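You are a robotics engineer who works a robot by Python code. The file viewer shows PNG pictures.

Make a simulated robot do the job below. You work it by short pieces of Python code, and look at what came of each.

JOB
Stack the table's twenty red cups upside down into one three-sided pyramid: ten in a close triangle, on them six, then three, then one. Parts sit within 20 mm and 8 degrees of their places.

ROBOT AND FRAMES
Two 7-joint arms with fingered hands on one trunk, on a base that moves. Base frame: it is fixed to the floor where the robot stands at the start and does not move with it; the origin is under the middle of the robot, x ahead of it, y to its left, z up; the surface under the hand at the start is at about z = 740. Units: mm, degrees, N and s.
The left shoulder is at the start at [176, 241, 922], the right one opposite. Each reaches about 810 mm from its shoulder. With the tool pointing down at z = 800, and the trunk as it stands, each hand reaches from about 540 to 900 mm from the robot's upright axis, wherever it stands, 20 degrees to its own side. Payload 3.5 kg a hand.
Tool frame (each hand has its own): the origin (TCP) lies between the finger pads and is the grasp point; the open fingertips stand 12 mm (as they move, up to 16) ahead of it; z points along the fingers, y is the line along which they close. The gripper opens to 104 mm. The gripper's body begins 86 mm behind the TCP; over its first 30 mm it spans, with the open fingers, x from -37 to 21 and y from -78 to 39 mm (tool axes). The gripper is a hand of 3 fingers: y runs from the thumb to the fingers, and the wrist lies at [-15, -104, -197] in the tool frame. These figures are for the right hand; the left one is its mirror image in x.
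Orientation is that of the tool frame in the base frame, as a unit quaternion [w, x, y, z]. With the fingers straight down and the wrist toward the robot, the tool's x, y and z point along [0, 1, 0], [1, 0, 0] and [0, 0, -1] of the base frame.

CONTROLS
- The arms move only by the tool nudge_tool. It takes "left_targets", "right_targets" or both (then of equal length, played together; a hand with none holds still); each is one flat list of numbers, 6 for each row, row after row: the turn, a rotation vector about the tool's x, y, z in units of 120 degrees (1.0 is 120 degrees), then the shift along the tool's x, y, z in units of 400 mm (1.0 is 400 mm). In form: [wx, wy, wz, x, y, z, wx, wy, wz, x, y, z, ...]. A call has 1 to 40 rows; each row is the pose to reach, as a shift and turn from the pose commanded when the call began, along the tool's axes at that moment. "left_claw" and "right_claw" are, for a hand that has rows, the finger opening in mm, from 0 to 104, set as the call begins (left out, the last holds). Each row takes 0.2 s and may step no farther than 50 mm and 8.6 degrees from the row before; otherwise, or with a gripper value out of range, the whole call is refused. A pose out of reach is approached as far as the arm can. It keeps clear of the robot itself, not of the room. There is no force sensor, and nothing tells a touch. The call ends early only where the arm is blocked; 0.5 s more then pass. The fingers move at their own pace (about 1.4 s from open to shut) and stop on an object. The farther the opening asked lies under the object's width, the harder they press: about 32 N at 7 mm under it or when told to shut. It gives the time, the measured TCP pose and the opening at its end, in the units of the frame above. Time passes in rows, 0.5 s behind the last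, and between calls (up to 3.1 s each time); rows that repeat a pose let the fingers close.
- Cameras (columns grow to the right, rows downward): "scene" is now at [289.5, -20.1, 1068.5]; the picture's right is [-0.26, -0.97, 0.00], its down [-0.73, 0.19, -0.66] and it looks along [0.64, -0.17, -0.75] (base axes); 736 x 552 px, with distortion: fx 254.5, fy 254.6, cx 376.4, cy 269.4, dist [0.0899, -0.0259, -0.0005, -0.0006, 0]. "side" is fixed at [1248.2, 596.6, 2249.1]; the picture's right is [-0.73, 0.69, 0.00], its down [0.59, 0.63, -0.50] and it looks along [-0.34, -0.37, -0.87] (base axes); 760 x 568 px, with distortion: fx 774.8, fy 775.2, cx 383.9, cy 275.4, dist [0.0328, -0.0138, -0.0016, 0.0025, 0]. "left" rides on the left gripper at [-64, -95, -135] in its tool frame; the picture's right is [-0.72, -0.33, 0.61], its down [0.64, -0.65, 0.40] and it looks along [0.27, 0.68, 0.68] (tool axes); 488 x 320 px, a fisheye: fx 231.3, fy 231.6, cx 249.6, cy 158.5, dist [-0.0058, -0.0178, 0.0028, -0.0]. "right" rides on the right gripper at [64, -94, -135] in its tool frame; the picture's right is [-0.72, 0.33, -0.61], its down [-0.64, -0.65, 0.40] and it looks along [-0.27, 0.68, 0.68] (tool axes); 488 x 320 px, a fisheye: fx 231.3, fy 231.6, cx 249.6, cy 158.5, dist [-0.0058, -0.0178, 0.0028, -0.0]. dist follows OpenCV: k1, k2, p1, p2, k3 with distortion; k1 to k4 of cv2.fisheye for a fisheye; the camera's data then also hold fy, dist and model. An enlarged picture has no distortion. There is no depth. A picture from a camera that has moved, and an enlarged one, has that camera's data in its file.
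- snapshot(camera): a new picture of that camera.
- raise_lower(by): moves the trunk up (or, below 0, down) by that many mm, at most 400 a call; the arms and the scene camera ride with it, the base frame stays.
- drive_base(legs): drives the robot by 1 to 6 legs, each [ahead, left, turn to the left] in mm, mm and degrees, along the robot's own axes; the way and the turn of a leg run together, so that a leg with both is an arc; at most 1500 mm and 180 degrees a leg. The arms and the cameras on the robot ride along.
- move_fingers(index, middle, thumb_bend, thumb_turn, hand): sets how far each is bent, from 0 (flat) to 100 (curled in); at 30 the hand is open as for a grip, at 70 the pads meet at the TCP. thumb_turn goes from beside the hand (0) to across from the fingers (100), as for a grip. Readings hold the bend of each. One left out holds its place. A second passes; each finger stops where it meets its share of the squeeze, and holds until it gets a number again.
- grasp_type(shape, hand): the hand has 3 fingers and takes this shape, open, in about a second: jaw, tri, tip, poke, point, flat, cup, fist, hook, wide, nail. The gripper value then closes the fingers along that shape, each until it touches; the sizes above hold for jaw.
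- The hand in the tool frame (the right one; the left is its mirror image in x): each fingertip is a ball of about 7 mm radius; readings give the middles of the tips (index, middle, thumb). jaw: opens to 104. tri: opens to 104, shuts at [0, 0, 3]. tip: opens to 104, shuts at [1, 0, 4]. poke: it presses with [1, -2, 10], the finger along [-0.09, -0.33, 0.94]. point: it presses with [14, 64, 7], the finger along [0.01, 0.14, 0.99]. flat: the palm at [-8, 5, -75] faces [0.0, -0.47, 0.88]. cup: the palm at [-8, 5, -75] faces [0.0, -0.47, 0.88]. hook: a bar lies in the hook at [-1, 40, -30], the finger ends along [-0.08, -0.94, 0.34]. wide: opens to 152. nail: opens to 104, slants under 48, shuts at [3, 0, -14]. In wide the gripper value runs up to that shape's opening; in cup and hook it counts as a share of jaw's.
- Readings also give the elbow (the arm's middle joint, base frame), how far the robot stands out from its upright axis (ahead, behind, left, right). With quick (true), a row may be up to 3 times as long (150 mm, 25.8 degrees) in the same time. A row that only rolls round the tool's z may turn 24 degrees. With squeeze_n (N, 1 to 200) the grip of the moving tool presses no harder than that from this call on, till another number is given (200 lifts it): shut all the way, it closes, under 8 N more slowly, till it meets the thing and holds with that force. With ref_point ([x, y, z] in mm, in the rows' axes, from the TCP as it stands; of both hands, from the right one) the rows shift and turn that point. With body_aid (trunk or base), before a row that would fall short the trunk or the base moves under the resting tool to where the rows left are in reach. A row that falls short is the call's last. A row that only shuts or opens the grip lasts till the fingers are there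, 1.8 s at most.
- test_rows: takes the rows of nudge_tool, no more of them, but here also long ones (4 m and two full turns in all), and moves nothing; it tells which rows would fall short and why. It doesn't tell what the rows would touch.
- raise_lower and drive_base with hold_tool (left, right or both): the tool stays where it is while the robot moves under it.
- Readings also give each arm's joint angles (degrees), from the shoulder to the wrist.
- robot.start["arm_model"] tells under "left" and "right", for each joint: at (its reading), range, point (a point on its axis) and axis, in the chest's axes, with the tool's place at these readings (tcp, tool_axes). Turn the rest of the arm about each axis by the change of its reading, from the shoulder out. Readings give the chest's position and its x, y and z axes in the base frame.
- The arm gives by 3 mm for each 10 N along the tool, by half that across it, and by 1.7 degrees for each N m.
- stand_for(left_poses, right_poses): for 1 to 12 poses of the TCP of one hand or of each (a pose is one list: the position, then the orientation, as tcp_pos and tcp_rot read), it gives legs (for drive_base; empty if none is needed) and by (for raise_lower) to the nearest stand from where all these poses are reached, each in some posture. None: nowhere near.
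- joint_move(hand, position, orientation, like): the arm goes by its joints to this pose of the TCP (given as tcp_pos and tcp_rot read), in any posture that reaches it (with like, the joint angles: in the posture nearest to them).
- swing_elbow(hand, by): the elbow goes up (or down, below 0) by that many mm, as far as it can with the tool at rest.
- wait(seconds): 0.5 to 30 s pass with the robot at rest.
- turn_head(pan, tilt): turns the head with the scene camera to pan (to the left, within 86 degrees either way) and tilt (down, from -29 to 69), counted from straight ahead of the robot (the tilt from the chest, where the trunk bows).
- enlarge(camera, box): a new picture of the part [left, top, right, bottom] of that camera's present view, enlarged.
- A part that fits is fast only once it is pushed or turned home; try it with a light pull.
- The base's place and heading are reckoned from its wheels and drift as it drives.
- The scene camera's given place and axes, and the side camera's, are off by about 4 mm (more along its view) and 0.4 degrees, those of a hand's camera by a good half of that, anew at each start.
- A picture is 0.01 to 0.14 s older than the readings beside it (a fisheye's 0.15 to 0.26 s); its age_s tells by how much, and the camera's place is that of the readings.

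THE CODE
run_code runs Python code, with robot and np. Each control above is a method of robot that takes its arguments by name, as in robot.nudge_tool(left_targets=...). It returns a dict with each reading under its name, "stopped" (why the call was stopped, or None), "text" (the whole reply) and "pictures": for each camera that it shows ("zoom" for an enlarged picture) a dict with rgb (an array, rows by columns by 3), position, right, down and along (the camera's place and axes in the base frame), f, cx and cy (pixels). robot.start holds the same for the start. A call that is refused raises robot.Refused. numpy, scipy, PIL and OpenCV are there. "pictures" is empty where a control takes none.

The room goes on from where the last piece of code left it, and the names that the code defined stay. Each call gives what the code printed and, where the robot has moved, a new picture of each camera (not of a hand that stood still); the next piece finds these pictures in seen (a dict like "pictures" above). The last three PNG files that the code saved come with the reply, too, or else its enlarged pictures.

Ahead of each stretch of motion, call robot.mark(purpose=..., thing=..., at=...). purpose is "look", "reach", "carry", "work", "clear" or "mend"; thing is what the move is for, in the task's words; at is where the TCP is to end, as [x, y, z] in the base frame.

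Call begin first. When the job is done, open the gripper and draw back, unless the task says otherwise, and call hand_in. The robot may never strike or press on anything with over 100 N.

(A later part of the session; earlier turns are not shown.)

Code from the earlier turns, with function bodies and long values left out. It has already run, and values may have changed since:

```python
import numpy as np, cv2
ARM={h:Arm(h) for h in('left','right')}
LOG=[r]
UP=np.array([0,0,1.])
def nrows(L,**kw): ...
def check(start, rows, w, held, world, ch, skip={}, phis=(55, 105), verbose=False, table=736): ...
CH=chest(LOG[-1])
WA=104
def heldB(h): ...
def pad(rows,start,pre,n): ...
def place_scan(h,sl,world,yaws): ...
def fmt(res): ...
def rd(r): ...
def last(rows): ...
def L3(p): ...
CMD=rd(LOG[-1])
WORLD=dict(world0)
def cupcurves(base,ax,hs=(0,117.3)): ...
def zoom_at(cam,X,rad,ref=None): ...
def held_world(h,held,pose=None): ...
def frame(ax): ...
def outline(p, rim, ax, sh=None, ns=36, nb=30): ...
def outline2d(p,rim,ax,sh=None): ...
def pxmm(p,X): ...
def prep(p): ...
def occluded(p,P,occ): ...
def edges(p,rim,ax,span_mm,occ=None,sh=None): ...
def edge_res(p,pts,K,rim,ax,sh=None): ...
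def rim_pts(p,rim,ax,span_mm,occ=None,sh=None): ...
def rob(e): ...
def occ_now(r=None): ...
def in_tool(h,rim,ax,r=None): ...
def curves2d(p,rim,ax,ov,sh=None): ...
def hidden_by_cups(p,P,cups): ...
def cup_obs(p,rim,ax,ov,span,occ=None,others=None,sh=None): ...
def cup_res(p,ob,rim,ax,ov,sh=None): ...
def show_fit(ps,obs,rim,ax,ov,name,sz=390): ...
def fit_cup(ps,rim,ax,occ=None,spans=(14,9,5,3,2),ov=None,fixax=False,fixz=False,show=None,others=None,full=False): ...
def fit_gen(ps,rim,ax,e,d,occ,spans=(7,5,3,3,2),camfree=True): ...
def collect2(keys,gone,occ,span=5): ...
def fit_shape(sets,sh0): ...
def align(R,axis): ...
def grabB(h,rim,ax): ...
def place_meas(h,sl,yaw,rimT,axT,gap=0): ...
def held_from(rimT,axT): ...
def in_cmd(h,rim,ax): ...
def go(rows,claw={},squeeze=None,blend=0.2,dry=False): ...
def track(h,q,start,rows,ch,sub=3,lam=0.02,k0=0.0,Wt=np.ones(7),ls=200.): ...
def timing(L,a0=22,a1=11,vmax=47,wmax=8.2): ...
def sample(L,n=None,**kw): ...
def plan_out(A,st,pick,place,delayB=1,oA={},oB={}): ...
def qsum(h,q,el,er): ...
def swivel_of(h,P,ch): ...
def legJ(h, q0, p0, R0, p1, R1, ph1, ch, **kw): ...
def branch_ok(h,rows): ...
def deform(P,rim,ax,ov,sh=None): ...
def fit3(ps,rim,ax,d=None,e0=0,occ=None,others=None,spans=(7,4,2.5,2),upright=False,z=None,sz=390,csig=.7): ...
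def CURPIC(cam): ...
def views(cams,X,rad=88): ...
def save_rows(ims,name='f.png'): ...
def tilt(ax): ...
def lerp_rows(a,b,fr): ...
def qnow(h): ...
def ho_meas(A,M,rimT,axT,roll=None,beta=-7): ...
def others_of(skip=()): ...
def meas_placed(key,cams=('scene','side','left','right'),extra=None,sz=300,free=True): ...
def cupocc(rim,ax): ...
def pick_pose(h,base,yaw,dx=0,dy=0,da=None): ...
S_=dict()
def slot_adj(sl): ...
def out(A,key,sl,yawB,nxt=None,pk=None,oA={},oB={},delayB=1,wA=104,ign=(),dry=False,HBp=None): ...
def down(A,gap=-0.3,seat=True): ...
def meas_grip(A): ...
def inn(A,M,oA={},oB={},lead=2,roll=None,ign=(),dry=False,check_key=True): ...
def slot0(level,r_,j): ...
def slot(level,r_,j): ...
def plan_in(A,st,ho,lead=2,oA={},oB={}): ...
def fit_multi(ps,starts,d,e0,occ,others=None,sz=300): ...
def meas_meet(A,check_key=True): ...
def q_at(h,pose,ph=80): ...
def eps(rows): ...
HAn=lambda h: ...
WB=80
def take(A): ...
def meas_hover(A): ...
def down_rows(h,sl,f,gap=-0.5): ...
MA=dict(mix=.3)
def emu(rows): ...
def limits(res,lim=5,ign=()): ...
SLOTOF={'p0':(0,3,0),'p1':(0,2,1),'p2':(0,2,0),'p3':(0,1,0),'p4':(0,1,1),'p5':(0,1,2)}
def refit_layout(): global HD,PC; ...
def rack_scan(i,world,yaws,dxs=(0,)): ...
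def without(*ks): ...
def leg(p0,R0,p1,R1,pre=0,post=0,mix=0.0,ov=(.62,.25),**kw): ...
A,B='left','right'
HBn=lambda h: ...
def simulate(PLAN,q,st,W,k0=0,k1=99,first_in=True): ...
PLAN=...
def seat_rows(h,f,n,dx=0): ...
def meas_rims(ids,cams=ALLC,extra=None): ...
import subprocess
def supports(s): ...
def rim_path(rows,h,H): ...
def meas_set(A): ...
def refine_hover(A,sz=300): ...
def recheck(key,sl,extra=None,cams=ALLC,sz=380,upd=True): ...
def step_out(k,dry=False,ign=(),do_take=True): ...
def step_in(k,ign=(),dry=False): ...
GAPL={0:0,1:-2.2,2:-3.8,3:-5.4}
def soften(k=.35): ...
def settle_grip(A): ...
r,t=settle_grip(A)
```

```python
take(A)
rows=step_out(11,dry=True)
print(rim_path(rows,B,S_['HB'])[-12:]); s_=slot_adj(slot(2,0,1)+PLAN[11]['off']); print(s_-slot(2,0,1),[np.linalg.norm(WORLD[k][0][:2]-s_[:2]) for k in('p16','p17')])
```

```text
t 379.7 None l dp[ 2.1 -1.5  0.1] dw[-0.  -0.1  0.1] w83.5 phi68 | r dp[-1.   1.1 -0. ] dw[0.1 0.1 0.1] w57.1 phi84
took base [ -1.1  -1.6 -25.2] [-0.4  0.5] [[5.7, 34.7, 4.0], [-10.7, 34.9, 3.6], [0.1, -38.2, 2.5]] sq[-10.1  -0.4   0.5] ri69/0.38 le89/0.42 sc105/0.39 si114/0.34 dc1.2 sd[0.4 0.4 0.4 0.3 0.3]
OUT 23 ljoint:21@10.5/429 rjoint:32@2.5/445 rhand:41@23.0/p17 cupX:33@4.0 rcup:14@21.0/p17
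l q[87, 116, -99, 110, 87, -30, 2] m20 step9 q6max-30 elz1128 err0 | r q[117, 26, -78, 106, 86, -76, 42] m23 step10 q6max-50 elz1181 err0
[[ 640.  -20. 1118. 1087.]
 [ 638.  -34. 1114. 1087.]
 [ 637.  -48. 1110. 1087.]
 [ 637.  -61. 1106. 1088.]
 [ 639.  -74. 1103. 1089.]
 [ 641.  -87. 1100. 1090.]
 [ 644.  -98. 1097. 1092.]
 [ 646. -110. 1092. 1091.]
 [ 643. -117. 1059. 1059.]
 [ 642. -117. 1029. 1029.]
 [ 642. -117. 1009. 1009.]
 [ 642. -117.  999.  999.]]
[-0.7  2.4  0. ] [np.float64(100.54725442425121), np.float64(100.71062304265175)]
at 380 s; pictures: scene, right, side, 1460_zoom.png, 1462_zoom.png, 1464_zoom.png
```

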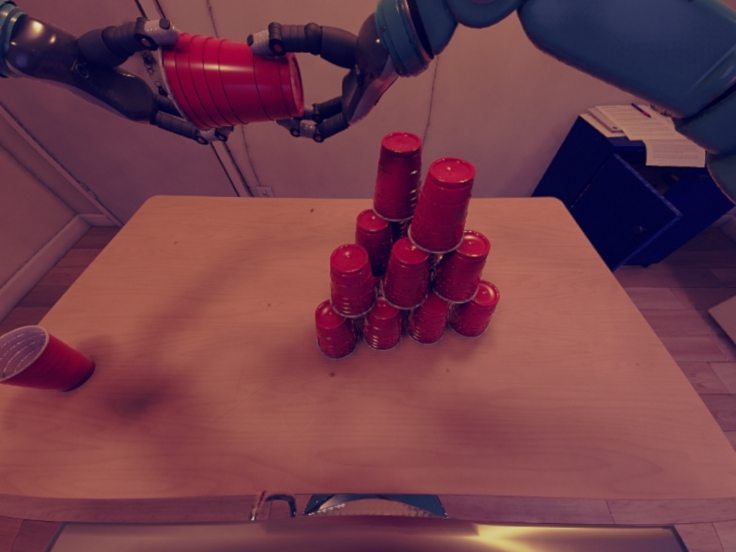

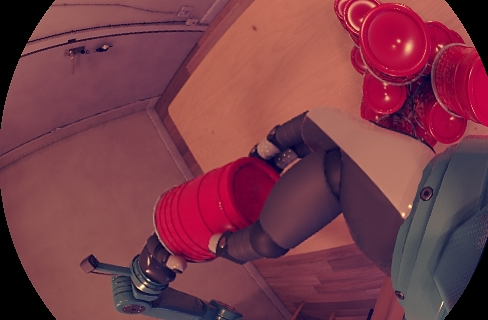

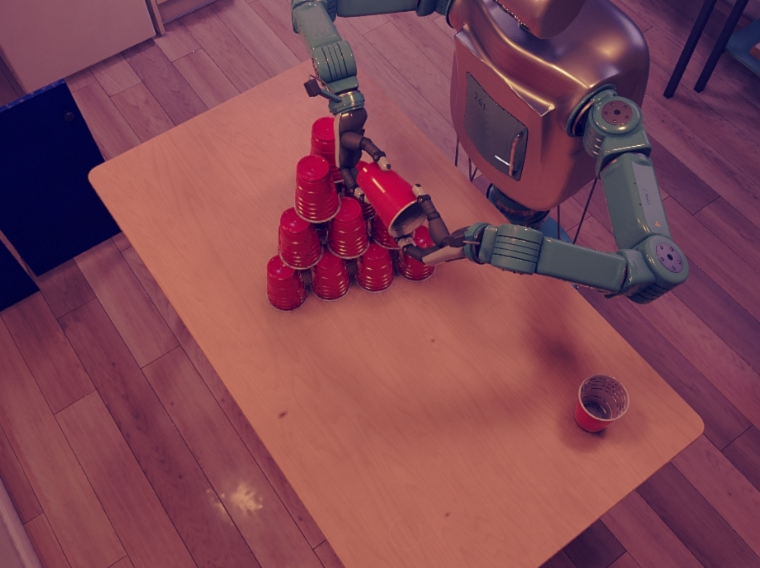

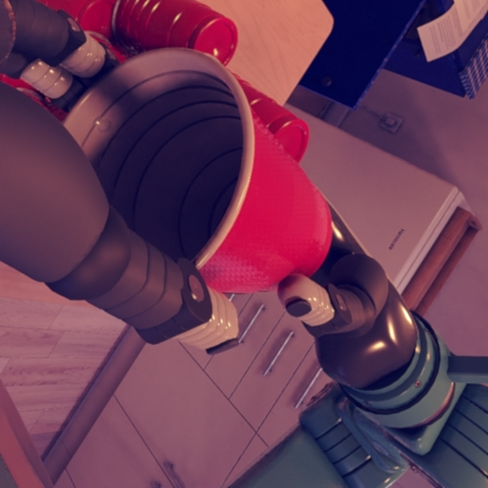

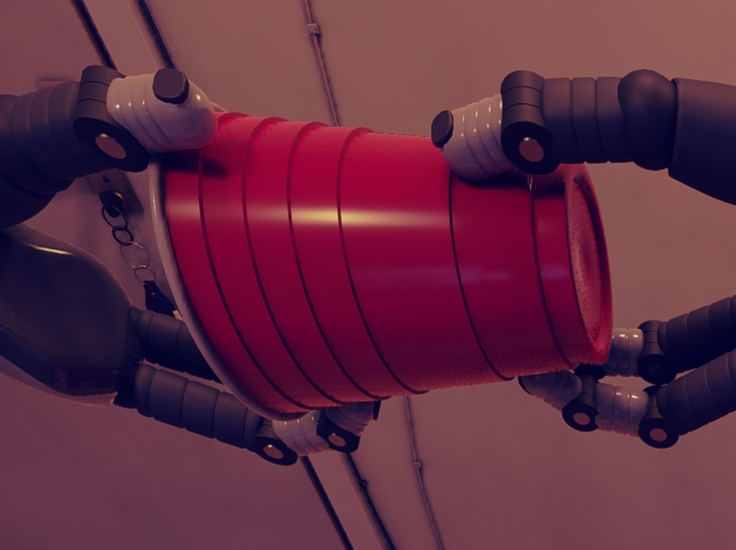

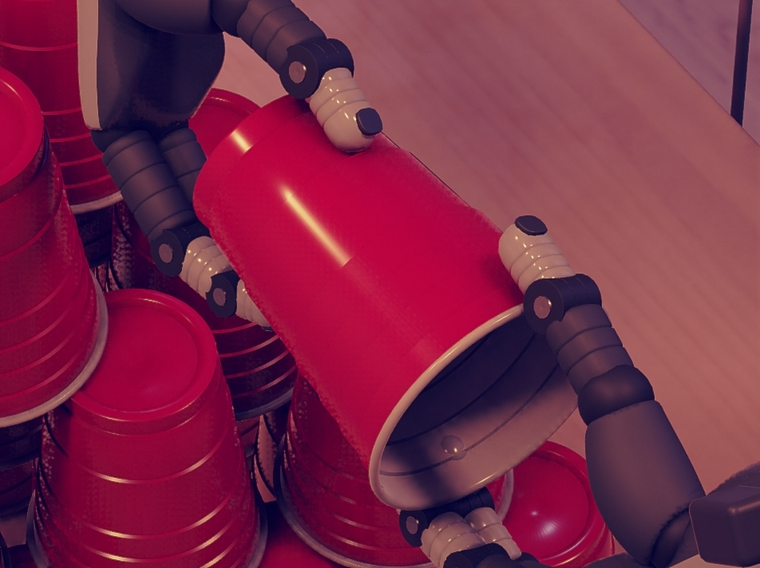

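```python
PLAN[11]['off']=(-.2,1.8,0)
step_out(11,do_take=False)
```

```text
OUT 23 ljoint:21@10.5/429 rjoint:32@2.5/445 rhand:40@23.0/p17 cupX:33@4.0 rcup:13@21.0/p17
l q[87, 116, -99, 110, 87, -30, 2] m20 step9 q6max-30 elz1128 err0 | r q[117, 26, -78, 106, 86, -76, 42] m23 step10 q6max-50 elz1181 err0
t 386.0 None l dp[-1.7  0.6  1.9] dw[ 0.2 -0.1 -0.1] w98.3 phi109 | r dp[ 1.3 -0.2  0.1] dw[-0.  -0.   0.2] w56.0 phi89
hover [ 2.1  1.1 22.2] [ 1.2 -0.2] inhand [-2.1  1.6 93.5] sq[-9.9  0.2 -0.3] ri68/0.38 sc97/0.32 si96/0.19 dc0.4 sd[0.5 0.5 0.7 0.3 0.5]
pick [ -0.9  -3.5 -10.5] [ -3.3  -0.8 117.6] [ 0.1 -0. ] le97/0.25 sc129/0.30 si83/0.44 dc0.9 sd[0.4 0.4 0.6 0.3 0.2]
refined [ 2.   1.2 22.4] [ 1.  -0.2] rim [-1.9  1.6 93.3] base [  0.4  -0.9 -23.9] sq[-9.7  0.3 -0.2] ri66/0.29 sc97/0.31 si95/0.12 dc0.4 sd[0.5 0.5 0.7 0.3 0.4]
at 386 s; pictures: scene, right, left, side, f.png
```

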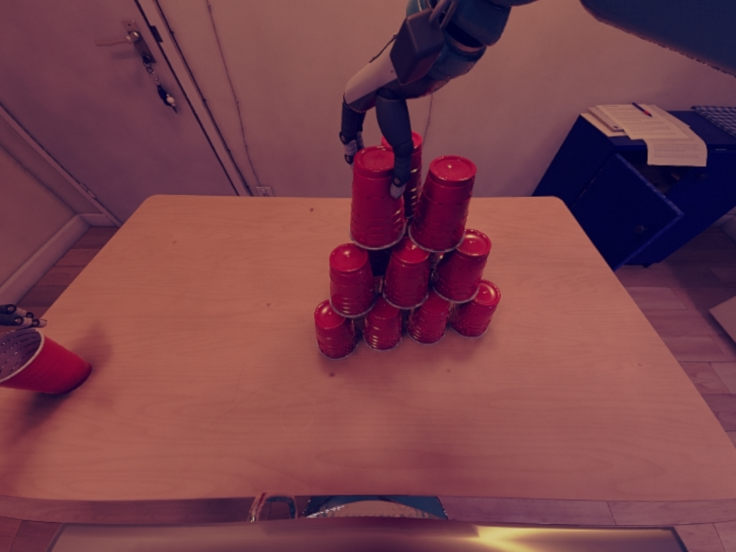

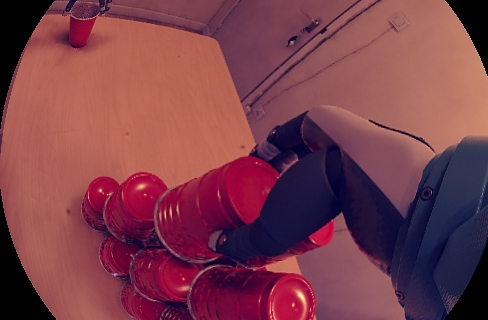

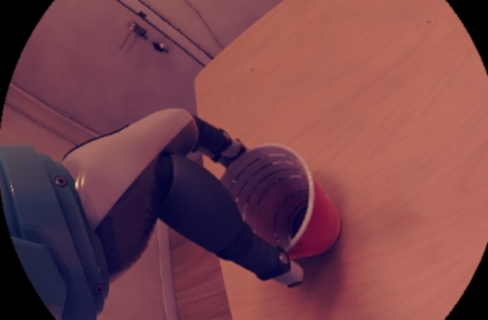

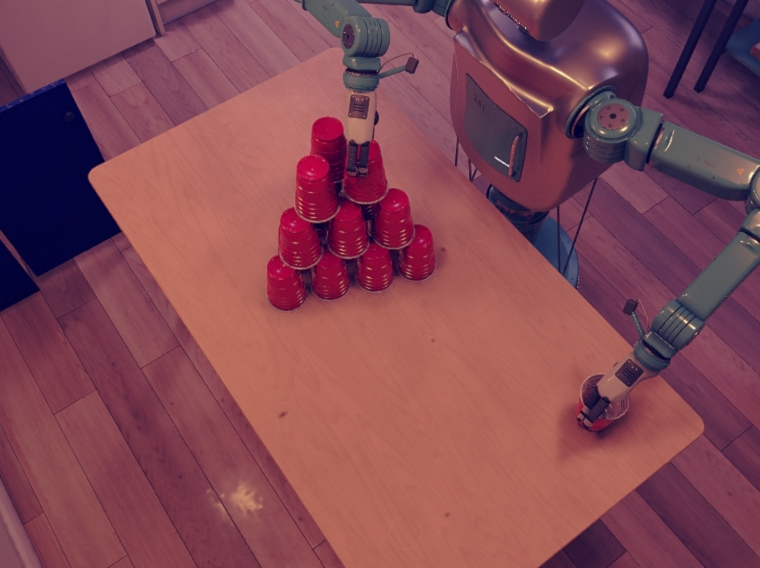

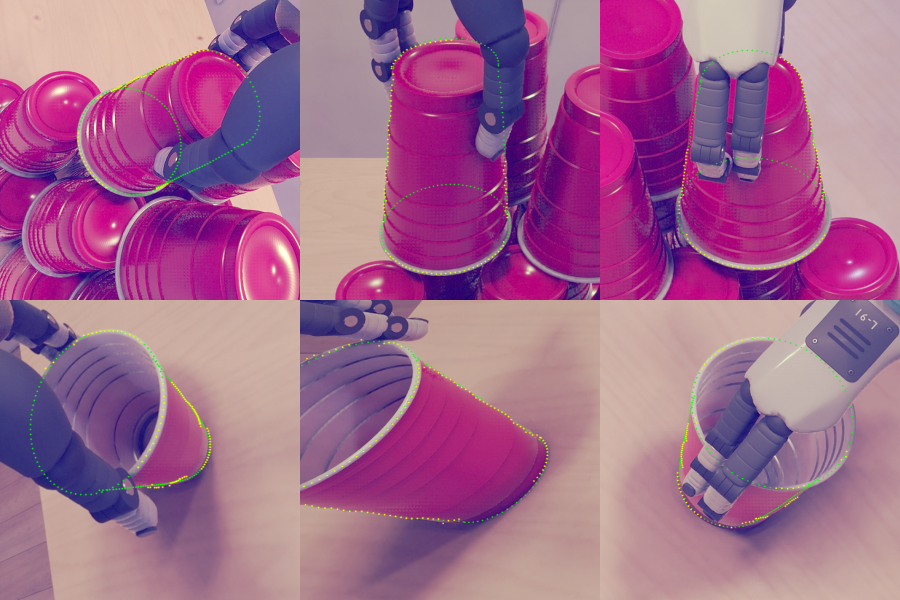

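```python
soften(.25)
down(A,gap=GAPL[2])
f=meas_set(A)
rows=step_in(11,dry=True)
```

```text
t 387.5 None l dp[ 0.2  0.3 -0.6] dw[ 0.3  0.  -0.1] w89.4 phi109 | r dp[-0.6 -2.   0.9] dw[-0.  -0.2  0.2] w54.7 phi89
grip [ -0.8  -0.6 -10.7] [-0.2 -0. ] [[-5.6, 53.8, 4.5], [11.0, 46.8, 4.2], [0.2, -55.1, 3.1]] sq[-1.5 -1.1  1.1] le94/0.42 sc125/0.22 si92/0.45 dc1.1 sd[0.5 0.5 0.6 0.3 0.3]
set [ 0.1 -0.8 -0.9] [ 0.5 -0.1] inhand [-2.6  1.1 92.1] sq[-10.    0.   -0.1] ri72/0.31 sc96/0.34 si98/0.22 dc0.8 sd[0.5 0.5 0.7 0.3 0.4]
IN 21 ljoint:15@11.0/430 rjoint:31@19.0/436 rhand:32@1.0/p17 cupX:25@18.0
l q[93, 59, -46, 93, 122, -82, 120] m9 step11 q6max-30 elz1123 err0 | r q[115, 21, -77, 91, 104, -51, 153] m19 step10 q6max-51 elz1192 err0
at 388 s; pictures: scene, right, left, side, g.png
```

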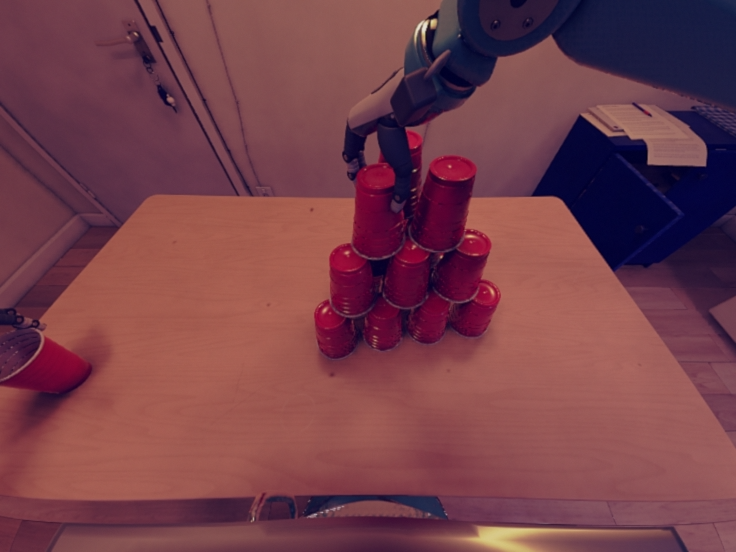

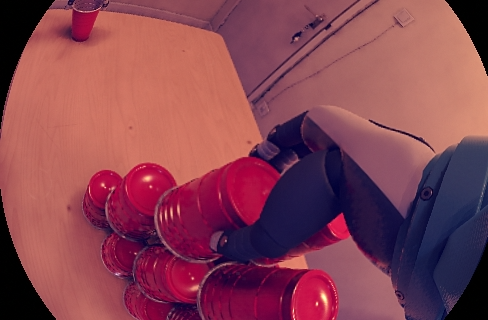

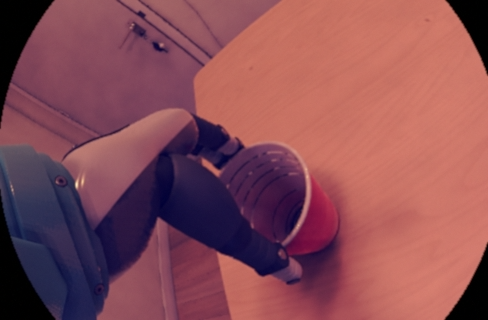

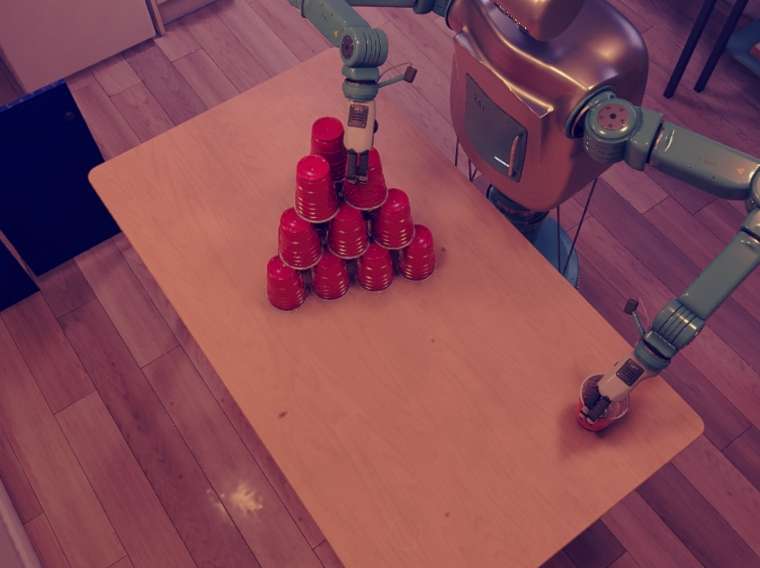

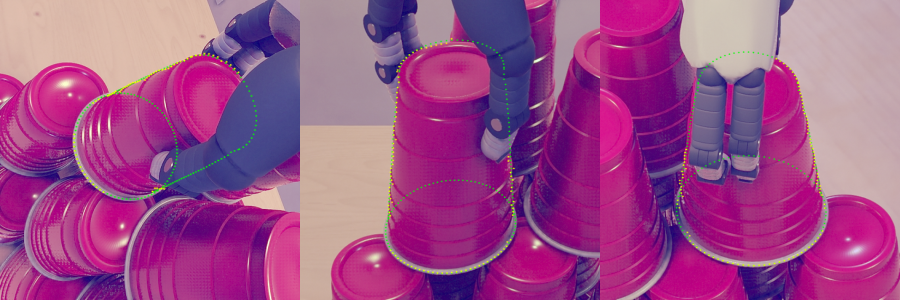

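```python
print(subprocess.run("grep -n -A9 -E 'def (plan_out|plan_in|emu|place_meas|ho_meas|_leg0|leg|track|qsum)\\(' /workdir/plan2.py /workdir/plan3.py /workdir/plan4.py /workdir/plan5.py /workdir/trk.py /workdir/cyc.py /workdir/cyc2.py /workdir/cyc3.py /workdir/cyc4.py | cut -c1-320",shell=True,capture_output=True,text=True).stdout)
import inspect
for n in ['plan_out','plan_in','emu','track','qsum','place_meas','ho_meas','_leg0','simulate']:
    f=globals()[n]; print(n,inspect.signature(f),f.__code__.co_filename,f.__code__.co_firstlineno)
```

```text
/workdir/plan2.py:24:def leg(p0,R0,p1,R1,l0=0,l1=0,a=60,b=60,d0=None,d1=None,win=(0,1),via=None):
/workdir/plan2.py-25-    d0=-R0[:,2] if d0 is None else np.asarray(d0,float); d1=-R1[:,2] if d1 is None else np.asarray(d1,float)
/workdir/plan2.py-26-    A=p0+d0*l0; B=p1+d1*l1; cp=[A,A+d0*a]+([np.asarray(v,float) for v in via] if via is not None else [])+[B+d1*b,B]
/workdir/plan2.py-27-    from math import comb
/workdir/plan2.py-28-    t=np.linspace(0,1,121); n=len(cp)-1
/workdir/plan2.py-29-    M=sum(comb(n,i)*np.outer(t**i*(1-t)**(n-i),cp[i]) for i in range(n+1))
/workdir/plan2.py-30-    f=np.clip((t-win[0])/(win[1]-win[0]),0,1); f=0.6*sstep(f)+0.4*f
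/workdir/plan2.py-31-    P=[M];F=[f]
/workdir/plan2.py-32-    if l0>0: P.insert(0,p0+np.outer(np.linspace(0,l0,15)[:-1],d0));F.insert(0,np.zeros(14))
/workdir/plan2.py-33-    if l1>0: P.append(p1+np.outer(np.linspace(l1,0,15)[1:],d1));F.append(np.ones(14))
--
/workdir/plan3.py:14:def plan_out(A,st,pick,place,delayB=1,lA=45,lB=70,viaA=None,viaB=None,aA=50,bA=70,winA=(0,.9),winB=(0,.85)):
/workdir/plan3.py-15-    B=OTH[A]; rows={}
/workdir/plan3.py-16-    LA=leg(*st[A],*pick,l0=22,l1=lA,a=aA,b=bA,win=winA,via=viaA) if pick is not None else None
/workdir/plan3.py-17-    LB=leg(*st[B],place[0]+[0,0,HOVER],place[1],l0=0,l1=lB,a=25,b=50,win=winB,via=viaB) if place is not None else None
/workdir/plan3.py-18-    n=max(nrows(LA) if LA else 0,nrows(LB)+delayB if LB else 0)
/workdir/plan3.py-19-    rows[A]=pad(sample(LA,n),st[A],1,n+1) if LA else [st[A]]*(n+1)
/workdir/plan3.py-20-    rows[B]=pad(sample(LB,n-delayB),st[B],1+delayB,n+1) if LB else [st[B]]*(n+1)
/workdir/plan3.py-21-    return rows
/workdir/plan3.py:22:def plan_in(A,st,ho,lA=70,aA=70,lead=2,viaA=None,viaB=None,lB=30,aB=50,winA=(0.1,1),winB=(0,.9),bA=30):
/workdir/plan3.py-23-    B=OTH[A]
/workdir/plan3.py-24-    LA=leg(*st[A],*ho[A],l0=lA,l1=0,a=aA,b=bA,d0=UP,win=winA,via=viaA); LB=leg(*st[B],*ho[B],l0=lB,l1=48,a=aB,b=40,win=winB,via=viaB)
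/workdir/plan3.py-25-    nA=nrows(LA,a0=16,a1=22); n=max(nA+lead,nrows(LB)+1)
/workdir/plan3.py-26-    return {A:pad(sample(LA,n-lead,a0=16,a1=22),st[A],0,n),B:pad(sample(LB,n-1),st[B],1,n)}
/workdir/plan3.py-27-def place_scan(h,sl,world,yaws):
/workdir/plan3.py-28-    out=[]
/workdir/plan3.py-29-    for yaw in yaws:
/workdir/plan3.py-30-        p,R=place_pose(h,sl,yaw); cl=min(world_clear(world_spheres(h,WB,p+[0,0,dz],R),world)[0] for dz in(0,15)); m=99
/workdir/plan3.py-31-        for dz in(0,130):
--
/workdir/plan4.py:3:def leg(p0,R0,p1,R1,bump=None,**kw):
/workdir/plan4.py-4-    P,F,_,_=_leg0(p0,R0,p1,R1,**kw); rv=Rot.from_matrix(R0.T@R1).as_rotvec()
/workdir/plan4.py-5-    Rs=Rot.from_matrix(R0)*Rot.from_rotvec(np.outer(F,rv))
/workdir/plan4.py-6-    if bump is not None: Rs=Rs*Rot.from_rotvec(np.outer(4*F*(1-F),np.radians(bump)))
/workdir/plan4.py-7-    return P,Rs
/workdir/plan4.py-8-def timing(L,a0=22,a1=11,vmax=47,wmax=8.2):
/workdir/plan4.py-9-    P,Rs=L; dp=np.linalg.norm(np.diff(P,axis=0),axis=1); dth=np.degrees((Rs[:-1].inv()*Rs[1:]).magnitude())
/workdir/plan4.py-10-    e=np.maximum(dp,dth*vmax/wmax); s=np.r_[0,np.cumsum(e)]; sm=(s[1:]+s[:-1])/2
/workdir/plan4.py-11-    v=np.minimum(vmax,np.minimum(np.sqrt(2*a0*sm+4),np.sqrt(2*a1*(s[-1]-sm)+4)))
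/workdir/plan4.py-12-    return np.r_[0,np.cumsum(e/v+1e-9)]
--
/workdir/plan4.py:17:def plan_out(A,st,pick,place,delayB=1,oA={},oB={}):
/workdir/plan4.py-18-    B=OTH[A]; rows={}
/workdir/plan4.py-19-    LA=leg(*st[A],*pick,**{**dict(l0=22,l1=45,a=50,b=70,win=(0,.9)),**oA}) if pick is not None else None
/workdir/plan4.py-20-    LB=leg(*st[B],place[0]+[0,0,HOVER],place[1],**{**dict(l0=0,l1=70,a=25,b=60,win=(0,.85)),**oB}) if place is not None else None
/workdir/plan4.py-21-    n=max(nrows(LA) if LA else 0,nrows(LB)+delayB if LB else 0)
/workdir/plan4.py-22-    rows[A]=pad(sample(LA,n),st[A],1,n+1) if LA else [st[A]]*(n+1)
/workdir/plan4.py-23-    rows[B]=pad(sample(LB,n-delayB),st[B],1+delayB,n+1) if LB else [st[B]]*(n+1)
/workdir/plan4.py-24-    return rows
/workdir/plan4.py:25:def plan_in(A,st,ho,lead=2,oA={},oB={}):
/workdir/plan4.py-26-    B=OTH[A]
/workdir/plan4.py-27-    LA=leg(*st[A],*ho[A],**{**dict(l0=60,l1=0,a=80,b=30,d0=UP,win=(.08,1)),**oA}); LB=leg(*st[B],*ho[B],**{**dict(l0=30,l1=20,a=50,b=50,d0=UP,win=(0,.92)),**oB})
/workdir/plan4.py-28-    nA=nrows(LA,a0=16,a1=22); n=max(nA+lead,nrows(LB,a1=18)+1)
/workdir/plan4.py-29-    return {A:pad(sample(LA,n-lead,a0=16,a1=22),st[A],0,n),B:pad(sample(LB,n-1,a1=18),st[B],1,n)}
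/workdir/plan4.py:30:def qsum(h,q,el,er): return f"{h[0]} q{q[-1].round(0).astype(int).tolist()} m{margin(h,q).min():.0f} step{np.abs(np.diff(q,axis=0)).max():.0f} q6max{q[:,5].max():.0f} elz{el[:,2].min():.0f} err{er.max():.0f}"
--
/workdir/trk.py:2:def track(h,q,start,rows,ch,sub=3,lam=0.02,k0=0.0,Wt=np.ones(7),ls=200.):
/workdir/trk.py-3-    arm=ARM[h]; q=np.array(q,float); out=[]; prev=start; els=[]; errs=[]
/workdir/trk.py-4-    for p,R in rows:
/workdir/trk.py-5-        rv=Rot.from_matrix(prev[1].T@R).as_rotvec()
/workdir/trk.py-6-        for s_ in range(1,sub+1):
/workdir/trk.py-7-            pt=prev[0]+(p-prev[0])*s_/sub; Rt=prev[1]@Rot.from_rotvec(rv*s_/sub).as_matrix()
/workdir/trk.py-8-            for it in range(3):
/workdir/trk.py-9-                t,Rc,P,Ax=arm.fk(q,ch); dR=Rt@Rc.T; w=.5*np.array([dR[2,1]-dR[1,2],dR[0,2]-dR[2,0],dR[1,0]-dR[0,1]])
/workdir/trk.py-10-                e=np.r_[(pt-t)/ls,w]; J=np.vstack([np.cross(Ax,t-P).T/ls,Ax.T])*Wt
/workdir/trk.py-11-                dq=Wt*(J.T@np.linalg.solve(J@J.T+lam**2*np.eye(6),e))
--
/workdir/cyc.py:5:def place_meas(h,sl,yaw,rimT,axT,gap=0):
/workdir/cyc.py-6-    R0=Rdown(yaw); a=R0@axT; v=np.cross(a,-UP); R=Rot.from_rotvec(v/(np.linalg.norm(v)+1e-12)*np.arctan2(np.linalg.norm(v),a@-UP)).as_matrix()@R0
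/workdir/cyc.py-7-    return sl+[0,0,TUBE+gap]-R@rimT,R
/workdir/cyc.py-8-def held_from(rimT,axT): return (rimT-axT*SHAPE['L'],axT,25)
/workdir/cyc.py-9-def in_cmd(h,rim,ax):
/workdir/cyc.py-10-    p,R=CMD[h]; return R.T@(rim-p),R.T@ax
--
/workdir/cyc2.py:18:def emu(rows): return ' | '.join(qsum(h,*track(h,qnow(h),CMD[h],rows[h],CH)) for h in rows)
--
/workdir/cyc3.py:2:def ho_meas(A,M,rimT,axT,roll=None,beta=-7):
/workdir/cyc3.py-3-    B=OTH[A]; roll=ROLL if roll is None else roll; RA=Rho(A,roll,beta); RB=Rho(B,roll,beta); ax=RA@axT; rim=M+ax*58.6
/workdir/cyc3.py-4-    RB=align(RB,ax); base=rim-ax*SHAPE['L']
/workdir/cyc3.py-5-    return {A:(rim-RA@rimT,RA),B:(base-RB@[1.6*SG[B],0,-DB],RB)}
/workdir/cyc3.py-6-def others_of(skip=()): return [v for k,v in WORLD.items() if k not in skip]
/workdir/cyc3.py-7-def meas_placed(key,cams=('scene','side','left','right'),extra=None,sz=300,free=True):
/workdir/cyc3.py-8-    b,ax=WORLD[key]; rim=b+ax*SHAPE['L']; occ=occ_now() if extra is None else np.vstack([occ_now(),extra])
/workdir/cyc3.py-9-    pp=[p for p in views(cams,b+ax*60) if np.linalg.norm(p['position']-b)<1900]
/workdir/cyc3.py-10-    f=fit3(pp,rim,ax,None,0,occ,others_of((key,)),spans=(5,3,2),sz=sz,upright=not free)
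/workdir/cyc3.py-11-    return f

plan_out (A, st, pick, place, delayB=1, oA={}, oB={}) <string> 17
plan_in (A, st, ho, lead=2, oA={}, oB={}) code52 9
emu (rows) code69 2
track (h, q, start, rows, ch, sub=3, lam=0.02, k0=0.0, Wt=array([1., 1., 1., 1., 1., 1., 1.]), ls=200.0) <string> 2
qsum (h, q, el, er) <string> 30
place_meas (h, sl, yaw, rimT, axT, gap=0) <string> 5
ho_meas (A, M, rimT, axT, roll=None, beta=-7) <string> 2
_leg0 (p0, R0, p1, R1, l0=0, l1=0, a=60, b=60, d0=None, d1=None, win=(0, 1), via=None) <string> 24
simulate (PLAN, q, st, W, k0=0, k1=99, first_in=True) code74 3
at 388 s; pictures: none, as the robot has not moved
```

```python
def chain_last(M,yB=30,l1=35,b=60,verbose=True):
    q={h:np.array(qnow(h),float) for h in ARM}; st=dict(CMD); W=dict(WORLD); o=[]
    def run(rows,w,held,skip,name):
        res=check(st,rows,w,held,W,CH,skip=skip,phis=(60,90)); s=[]
        for h in rows:
            Q,el,er=track(h,q[h],st[h],rows[h],CH); s.append(qsum(h,Q,el,er)); q[h]=Q[-1]
        for h in rows: st[h]=rows[h][-1]
        print(' ',name,len(rows[B]),fmt(res)); print('    ',' | '.join(s))
    HA=(np.array([-.8,-1,-11.5]),np.array([0,0,-1.])); ho=ho_meas(A,np.array(M,float),*HA)
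    run(plan_in(A,st,ho,2,MA,{}),{A:97,B:WB},{A:held_from(*HA)},{B:('p18',)},'in')
    HB=(np.array([-1.6,0,92.2]),np.array([0,0,1.])); sl=slot(3,0,0); pl=place_meas(B,sl,yB,*HB)
    wp=(st[A][0]-st[A][1][:,2]*150+[0,0,-40],st[A][1])
    rows=plan_out(A,st,wp,pl,1,dict(l0=22,l1=0,a=30,b=0),dict(mix=.3,l1=l1,b=b))
    rp=rim_path(rows,B,HB)
    run(rows,{A:WA,B:62},{B:held_from(*HB)},{},'out'); print('     rim',rp[::2].astype(int).tolist())
    return st,q
for M in ([705,35,1200],[705,25,1180],[705,40,1185]):
    print(M); st_,q_=chain_last(M)
```

```text
[705, 35, 1200]
  in 21 ljoint:15@11.0/430 rjoint:31@19.5/440 rhand:32@1.0/p17 cupX:25@18.0
     l q[93, 59, -46, 93, 122, -82, 120] m9 step11 q6max-30 elz1123 err0 | r q[115, 21, -77, 91, 104, -51, 152] m20 step10 q6max-51 elz1192 err0
  out 22 ljoint:24@22.0/503 rjoint:26@15.5/536 cupX:36@6.0
     l q[87, 68, -43, 72, 127, -96, 96] m19 step2 q6max-82 elz1117 err0 | r q[128, 25, -73, 86, 96, -86, 29] m18 step10 q6max-51 elz1202 err0
     rim [[712, 93, 1200, 1152], [709, 90, 1198, 1151], [691, 70, 1191, 1144], [674, 44, 1184, 1140], [661, 13, 1178, 1138], [654, -21, 1173, 1139], [653, -56, 1170, 1144], [657, -92, 1170, 1152], [665, -126, 1171, 1163], [674, -158, 1170, 1170], [673, -168, 1127, 1127]]
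[705, 25, 1180]
  in 21 ljoint:16@10.5/418 rjoint:32@19.5/431 rhand:32@1.0/p17 cupX:35@17.5
     l q[91, 60, -48, 96, 121, -78, 119] m12 step11 q6max-30 elz1117 err0 | r q[112, 23, -77, 94, 103, -50, 152] m20 step10 q6max-50 elz1181 err0
  out 22 ljoint:27@22.0/493 rjoint:26@15.5/531 rcup:37@12.5/p18 cupX:34@6.0
     l q[84, 69, -45, 76, 128, -92, 94] m23 step2 q6max-78 elz1112 err0 | r q[128, 25, -73, 86, 96, -87, 29] m19 step10 q6max-50 elz1189 err0
     rim [[712, 83, 1180, 1132], [709, 80, 1178, 1131], [691, 61, 1172, 1126], [674, 36, 1168, 1123], [661, 6, 1164, 1123], [654, -27, 1161, 1127], [653, -61, 1161, 1134], [656, -95, 1163, 1145], [664, -128, 1167, 1158], [674, -158, 1169, 1169], [673, -168, 1127, 1127]]
[705, 40, 1185]
  in 21 ljoint:16@10.5/422 rjoint:30@21.0/443 rhand:32@1.0/p17 cupX:25@18.0
     l q[91, 61, -47, 94, 123, -80, 118] m11 step11 q6max-30 elz1119 err0 | r q[113, 21, -77, 92, 102, -50, 153] m19 step10 q6max-50 elz1186 err0
  out 22 ljoint:24@22.0/502 rjoint:26@15.5/533 rcup:42@13.0/p18 cupX:36@6.0
     l q[86, 69, -45, 73, 128, -95, 93] m20 step2 q6max-80 elz1114 err0 | r q[128, 25, -73, 86, 96, -87, 29] m19 step11 q6max-50 elz1194 err0
     rim [[712, 98, 1185, 1138], [709, 95, 1183, 1136], [691, 75, 1177, 1130], [674, 48, 1172, 1127], [661, 17, 1167, 1127], [654, -18, 1164, 1130], [653, -54, 1163, 1136], [656, -90, 1165, 1146], [664, -125, 1168, 1159], [674, -158, 1169, 1169], [673, -168, 1127, 1127]]
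at 388 s; pictures: none, as the robot has not moved
```

```python
PLAN[12]['M']=[705,30,1190]
r,t=settle_grip(A)
assert r['left_fingertips'][2][1]>-57.5 and abs(t[0][0])<3 and t[0][2]<-8.5
step_in(11)
```

```text
388.0 89.0 [[-6.9, 50.9, 4.3], [10.3, 45.4, 3.9], [0.2, -55.1, 3.1]]
grip [ -0.7  -0.8 -10.7] [-0.3 -0.2] sq[-4.2 -0.5  1.3] le92/0.52 sc123/0.18 si92/0.38 dc1.1 sd[0.5 0.5 0.6 0.3 0.3]
IN 21 ljoint:16@10.5/420 rjoint:32@19.5/435 rhand:32@1.0/p17 cupX:36@17.5
l q[92, 60, -47, 95, 122, -80, 120] m11 step11 q6max-30 elz1120 err0 | r q[113, 22, -77, 93, 103, -51, 152] m20 step10 q6max-51 elz1187 err0
t 393.7 None l dp[ 2.2  0.9 -1.6] dw[ 0.  0. -0.] w84.7 phi61 | r dp[-0.4  0.6  0.9] dw[-0.2 -0.3 -0.2] w77.2 phi85
meet [ -2.4   0.7 -12.1] [1.2 0.1] Bcorr [4.  2.  0.7] sq[-6.2 -0.6  0.4] ri64/0.31 le94/0.33 sc120/0.48 si134/0.28 dc1.7 sd[0.4 0.4 0.4 0.3 0.2]
recheck p18 [ 0.6 -0.9 -1.8] ri6/0.25 le0/0.00 sc86/0.43 si42/0.24 dc0.3 sd[0.6 0.5 0.7] | free [ 1.1 -1.3 -1.7] [ 0.4 -0.2]
at 394 s; pictures: scene, right, left, side, g.png
```

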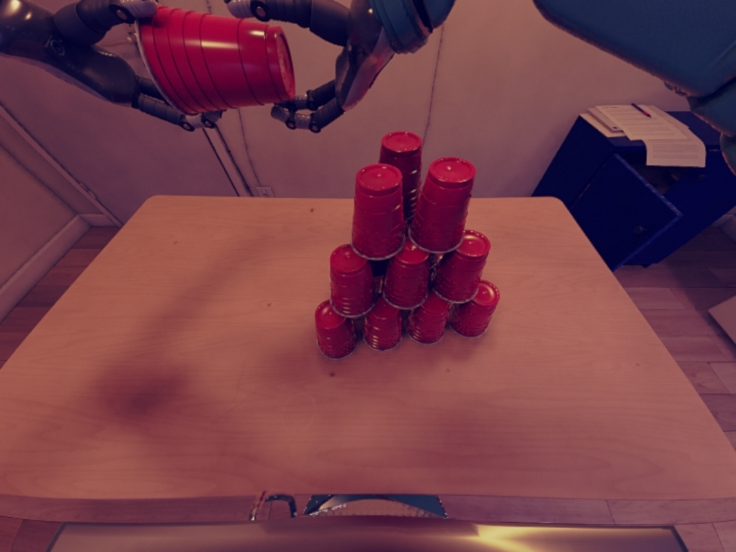

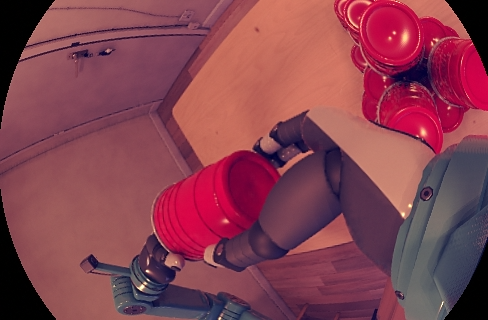

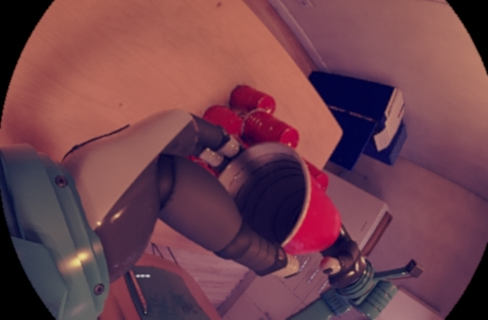

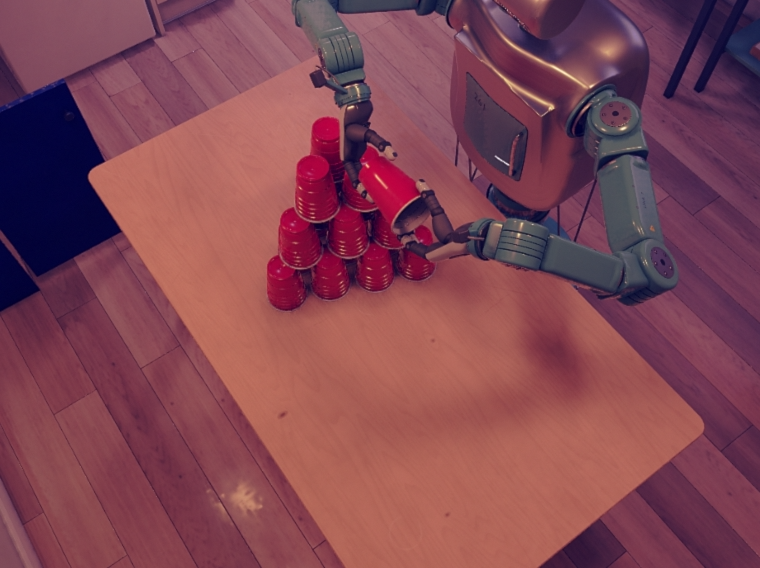

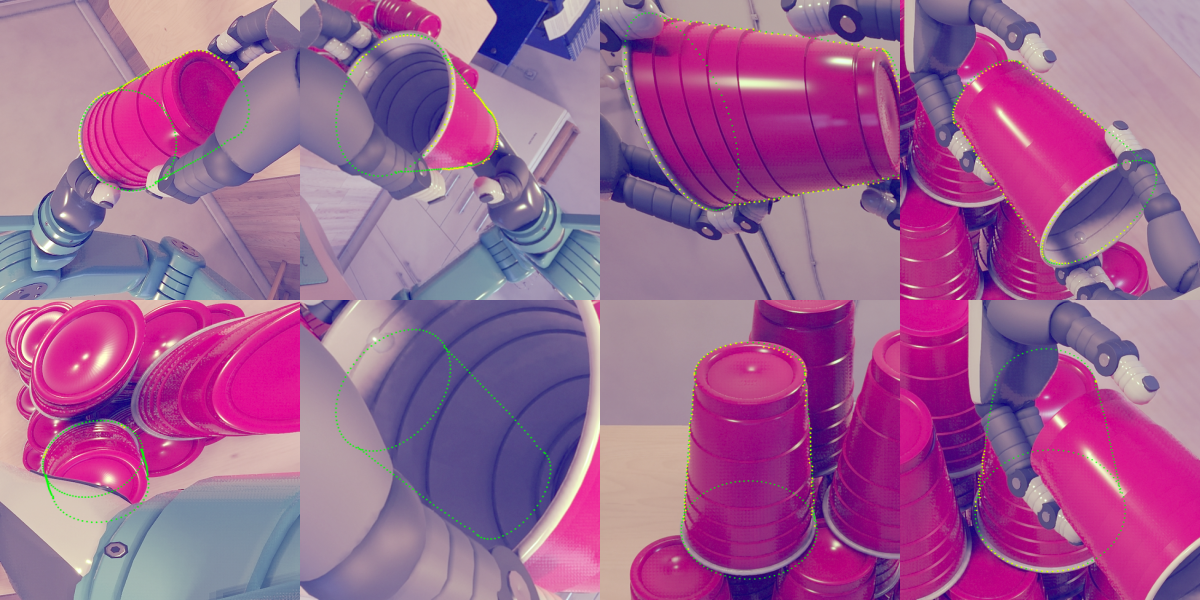

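```python
take(A)
P=np.array([WORLD[k][0][:2] for k in('p16','p17','p18')]); top=slot(3,0,0); print(top,P.mean(0)-top[:2])
top=np.r_[top[:2]+.7*(P.mean(0)-top[:2]),top[2]]; print(np.linalg.norm(P-top[:2],axis=1))
wp=(CMD[A][0]-CMD[A][1][:,2]*150+[0,0,-40],CMD[A][1]); oAl=dict(l0=22,l1=0,a=30,b=0); oBl=dict(mix=.3,l1=35,b=60)
rows=out(A,'p19',top,30,None,wp,oA=oAl,oB=oBl,dry=True); print(rim_path(rows,B,S_['HB']).astype(int).tolist()); print(wp[0]); go(rows,dry=True)
```

```text
t 395.2 None l dp[ 1.6  0.9 -1.2] dw[ 0.  -0.1 -0.1] w82.9 phi61 | r dp[-0.5  0.6  1.3] dw[0.  0.2 0. ] w58.8 phi84
took base [ -2.6  -0.5 -25.1] [0.4 0.4] [[5.2, 35.8, 3.7], [-11.3, 37.5, 3.9], [0.4, -37.4, 3.4]] sq[-7.6 -0.7  0.4] ri70/0.24 le97/0.54 sc108/0.38 si117/0.25 dc1.6 sd[0.4 0.4 0.4 0.3 0.3]
[ 672.9 -167.8 1094.6] [1.2 1.2]
[57.  57.6 57.2]
OUT 22 ljoint:25@22.0/498 rjoint:26@16.0/534 rcup:43@12.5/p18 cupX:36@6.0
l q[86, 68, -44, 74, 128, -94, 95] m21 step2 q6max-80 elz1114 err0 | r q[128, 24, -73, 85, 95, -87, 29] m18 step10 q6max-53 elz1192 err0
[[715, 88, 1189, 1141], [715, 88, 1189, 1141], [711, 85, 1187, 1139], [703, 77, 1183, 1136], [694, 66, 1180, 1134], [685, 53, 1177, 1132], [676, 39, 1175, 1131], [670, 25, 1172, 1130], [664, 9, 1170, 1130], [660, -7, 1168, 1131], [657, -24, 1166, 1132], [655, -41, 1165, 1135], [655, -59, 1165, 1139], [656, -76, 1165, 1143], [659, -93, 1166, 1148], [662, -110, 1168, 1154], [666, -127, 1169, 1160], [671, -143, 1171, 1166], [676, -157, 1170, 1170], [674, -167, 1146, 1146], [674, -167, 1127, 1127], [674, -167, 1118, 1118]]
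[ 729.1  225.7 1148.7]
at 395 s; pictures: scene, right, side, 1522_zoom.png, 1524_zoom.png, 1526_zoom.png
```

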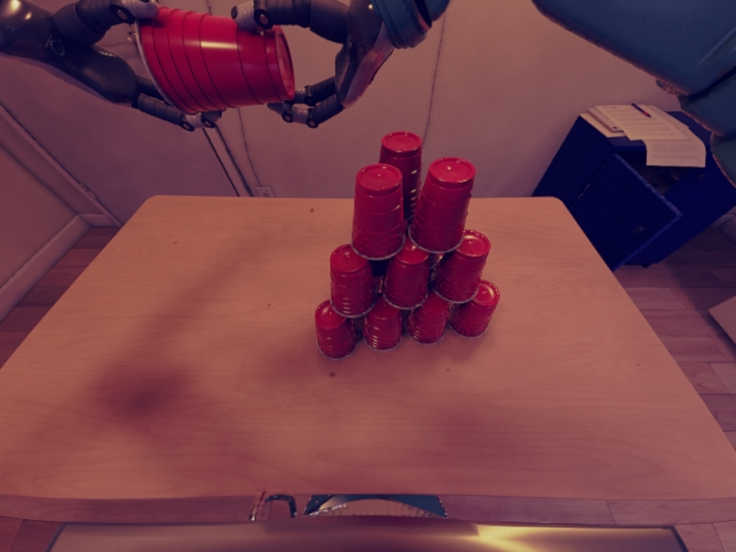

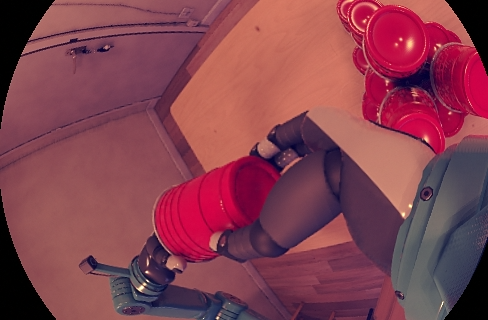

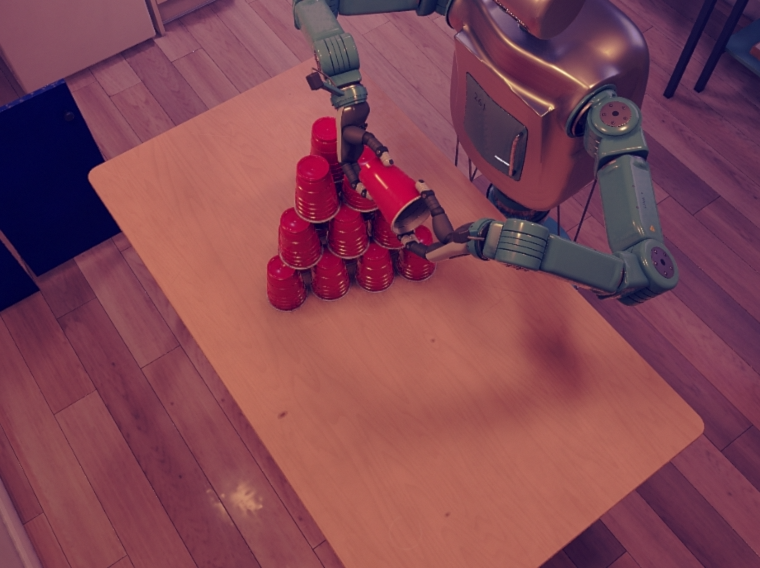

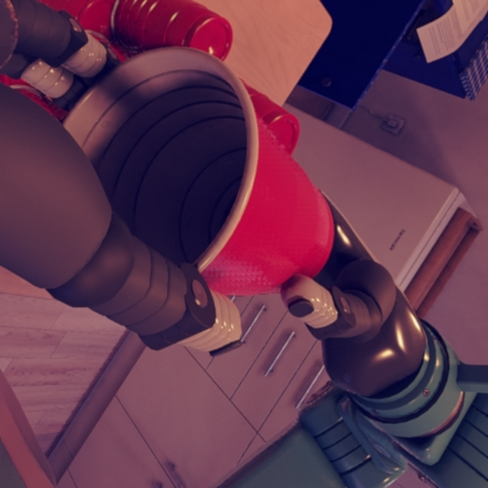

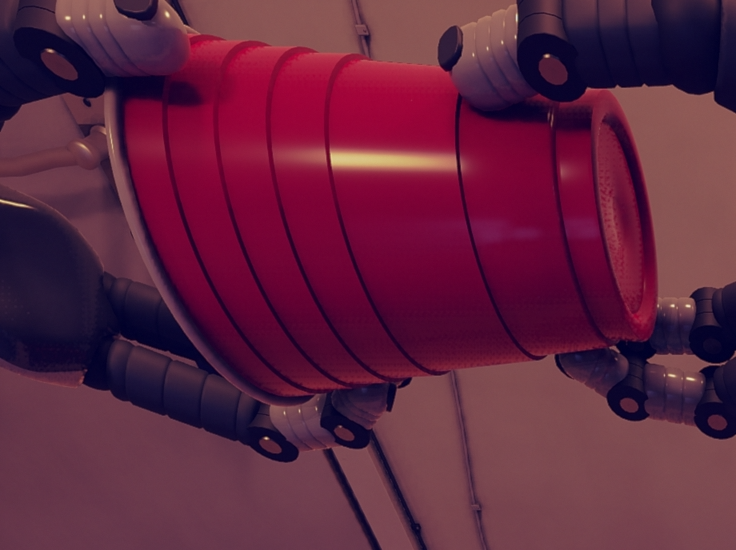

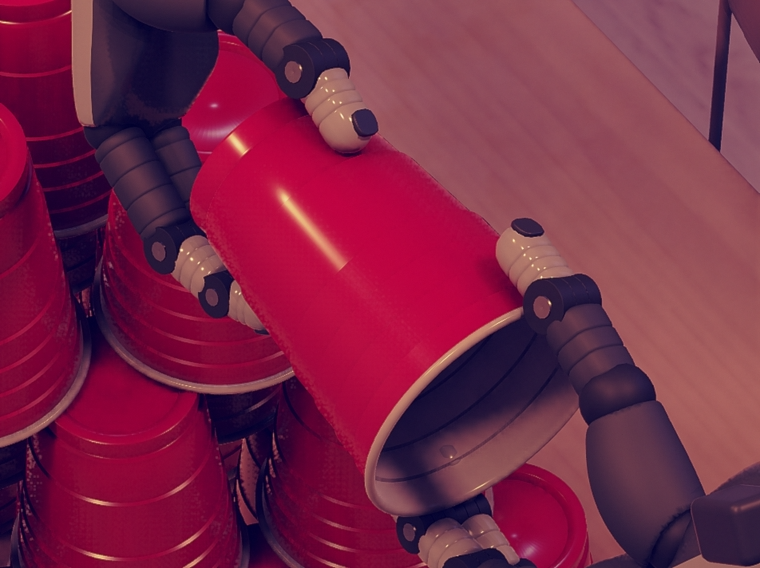

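```python
LA=leg(*CMD[A],*wp,l0=35,l1=0,a=30,b=0); nA=nrows(LA); n=len(rows[B])
rows[A]=pad(sample(LA,nA),CMD[A],1,n); print(nA,[int(np.linalg.norm(p-CMD[A][0])) for p,R in rows[A]])
res=check(CMD,rows,{A:WA,B:62},{B:held_from(*S_['HB'])},WORLD,CH,phis=(60,90)); print(fmt(res)); print(emu(rows)); limits(res)
SLOTOF['p19']=(3,0,0); pl=place_meas(B,top,30,*S_['HB'])
robot.mark(purpose='carry',thing='red cup',at=L3(pl[0]))
r=go(rows,claw={A:104}); assert 50<r[B+'_width']<68
S_.update(key='p19',sl=top,nxt=None); meas_hover(A); refine_hover(A,sz=380)
```

```text
7 [0, 12, 41, 80, 111, 134, 149, 155, 155, 155, 155, 155, 155, 155, 155, 155, 155, 155, 155, 155, 155, 155]
ljoint:25@8.0/498 rjoint:26@16.0/534 cupX:44@3.5 rcup:43@12.5/p18
l q[86, 68, -44, 74, 128, -94, 95] m21 step6 q6max-80 elz1114 err0 | r q[128, 24, -73, 85, 95, -87, 29] m18 step10 q6max-53 elz1192 err0
t 400.9 None l dp[-1.1  1.6 -0.3] dw[ 0.  0. -0.] w99.9 phi60 | r dp[-0.7 -2.9 -1.5] dw[ 0.1  0.1 -0.3] w57.4 phi84
hover [-0.4  1.1 21.1] [0.5 1.1] inhand [-0.3  0.9 94.3] sq[-8.2  0.2 -0.9] ri73/0.34 le91/0.53 sc98/0.21 si91/0.21 dc1.4 sd[0.4 0.5 0.4 0.3 0.4]
refined [-0.5  0.8 21.2] [0.3 0.8] rim [-0.5  0.6 94.3] base [ -2.3  -1.5 -22.9] sq[-7.9  0.4 -0.5] ri73/0.29 le78/0.46 sc91/0.17 si89/0.20 dc1.4 sd[0.4 0.5 0.4 0.3 0.4]
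at 401 s; pictures: scene, right, left, side, f.png
```

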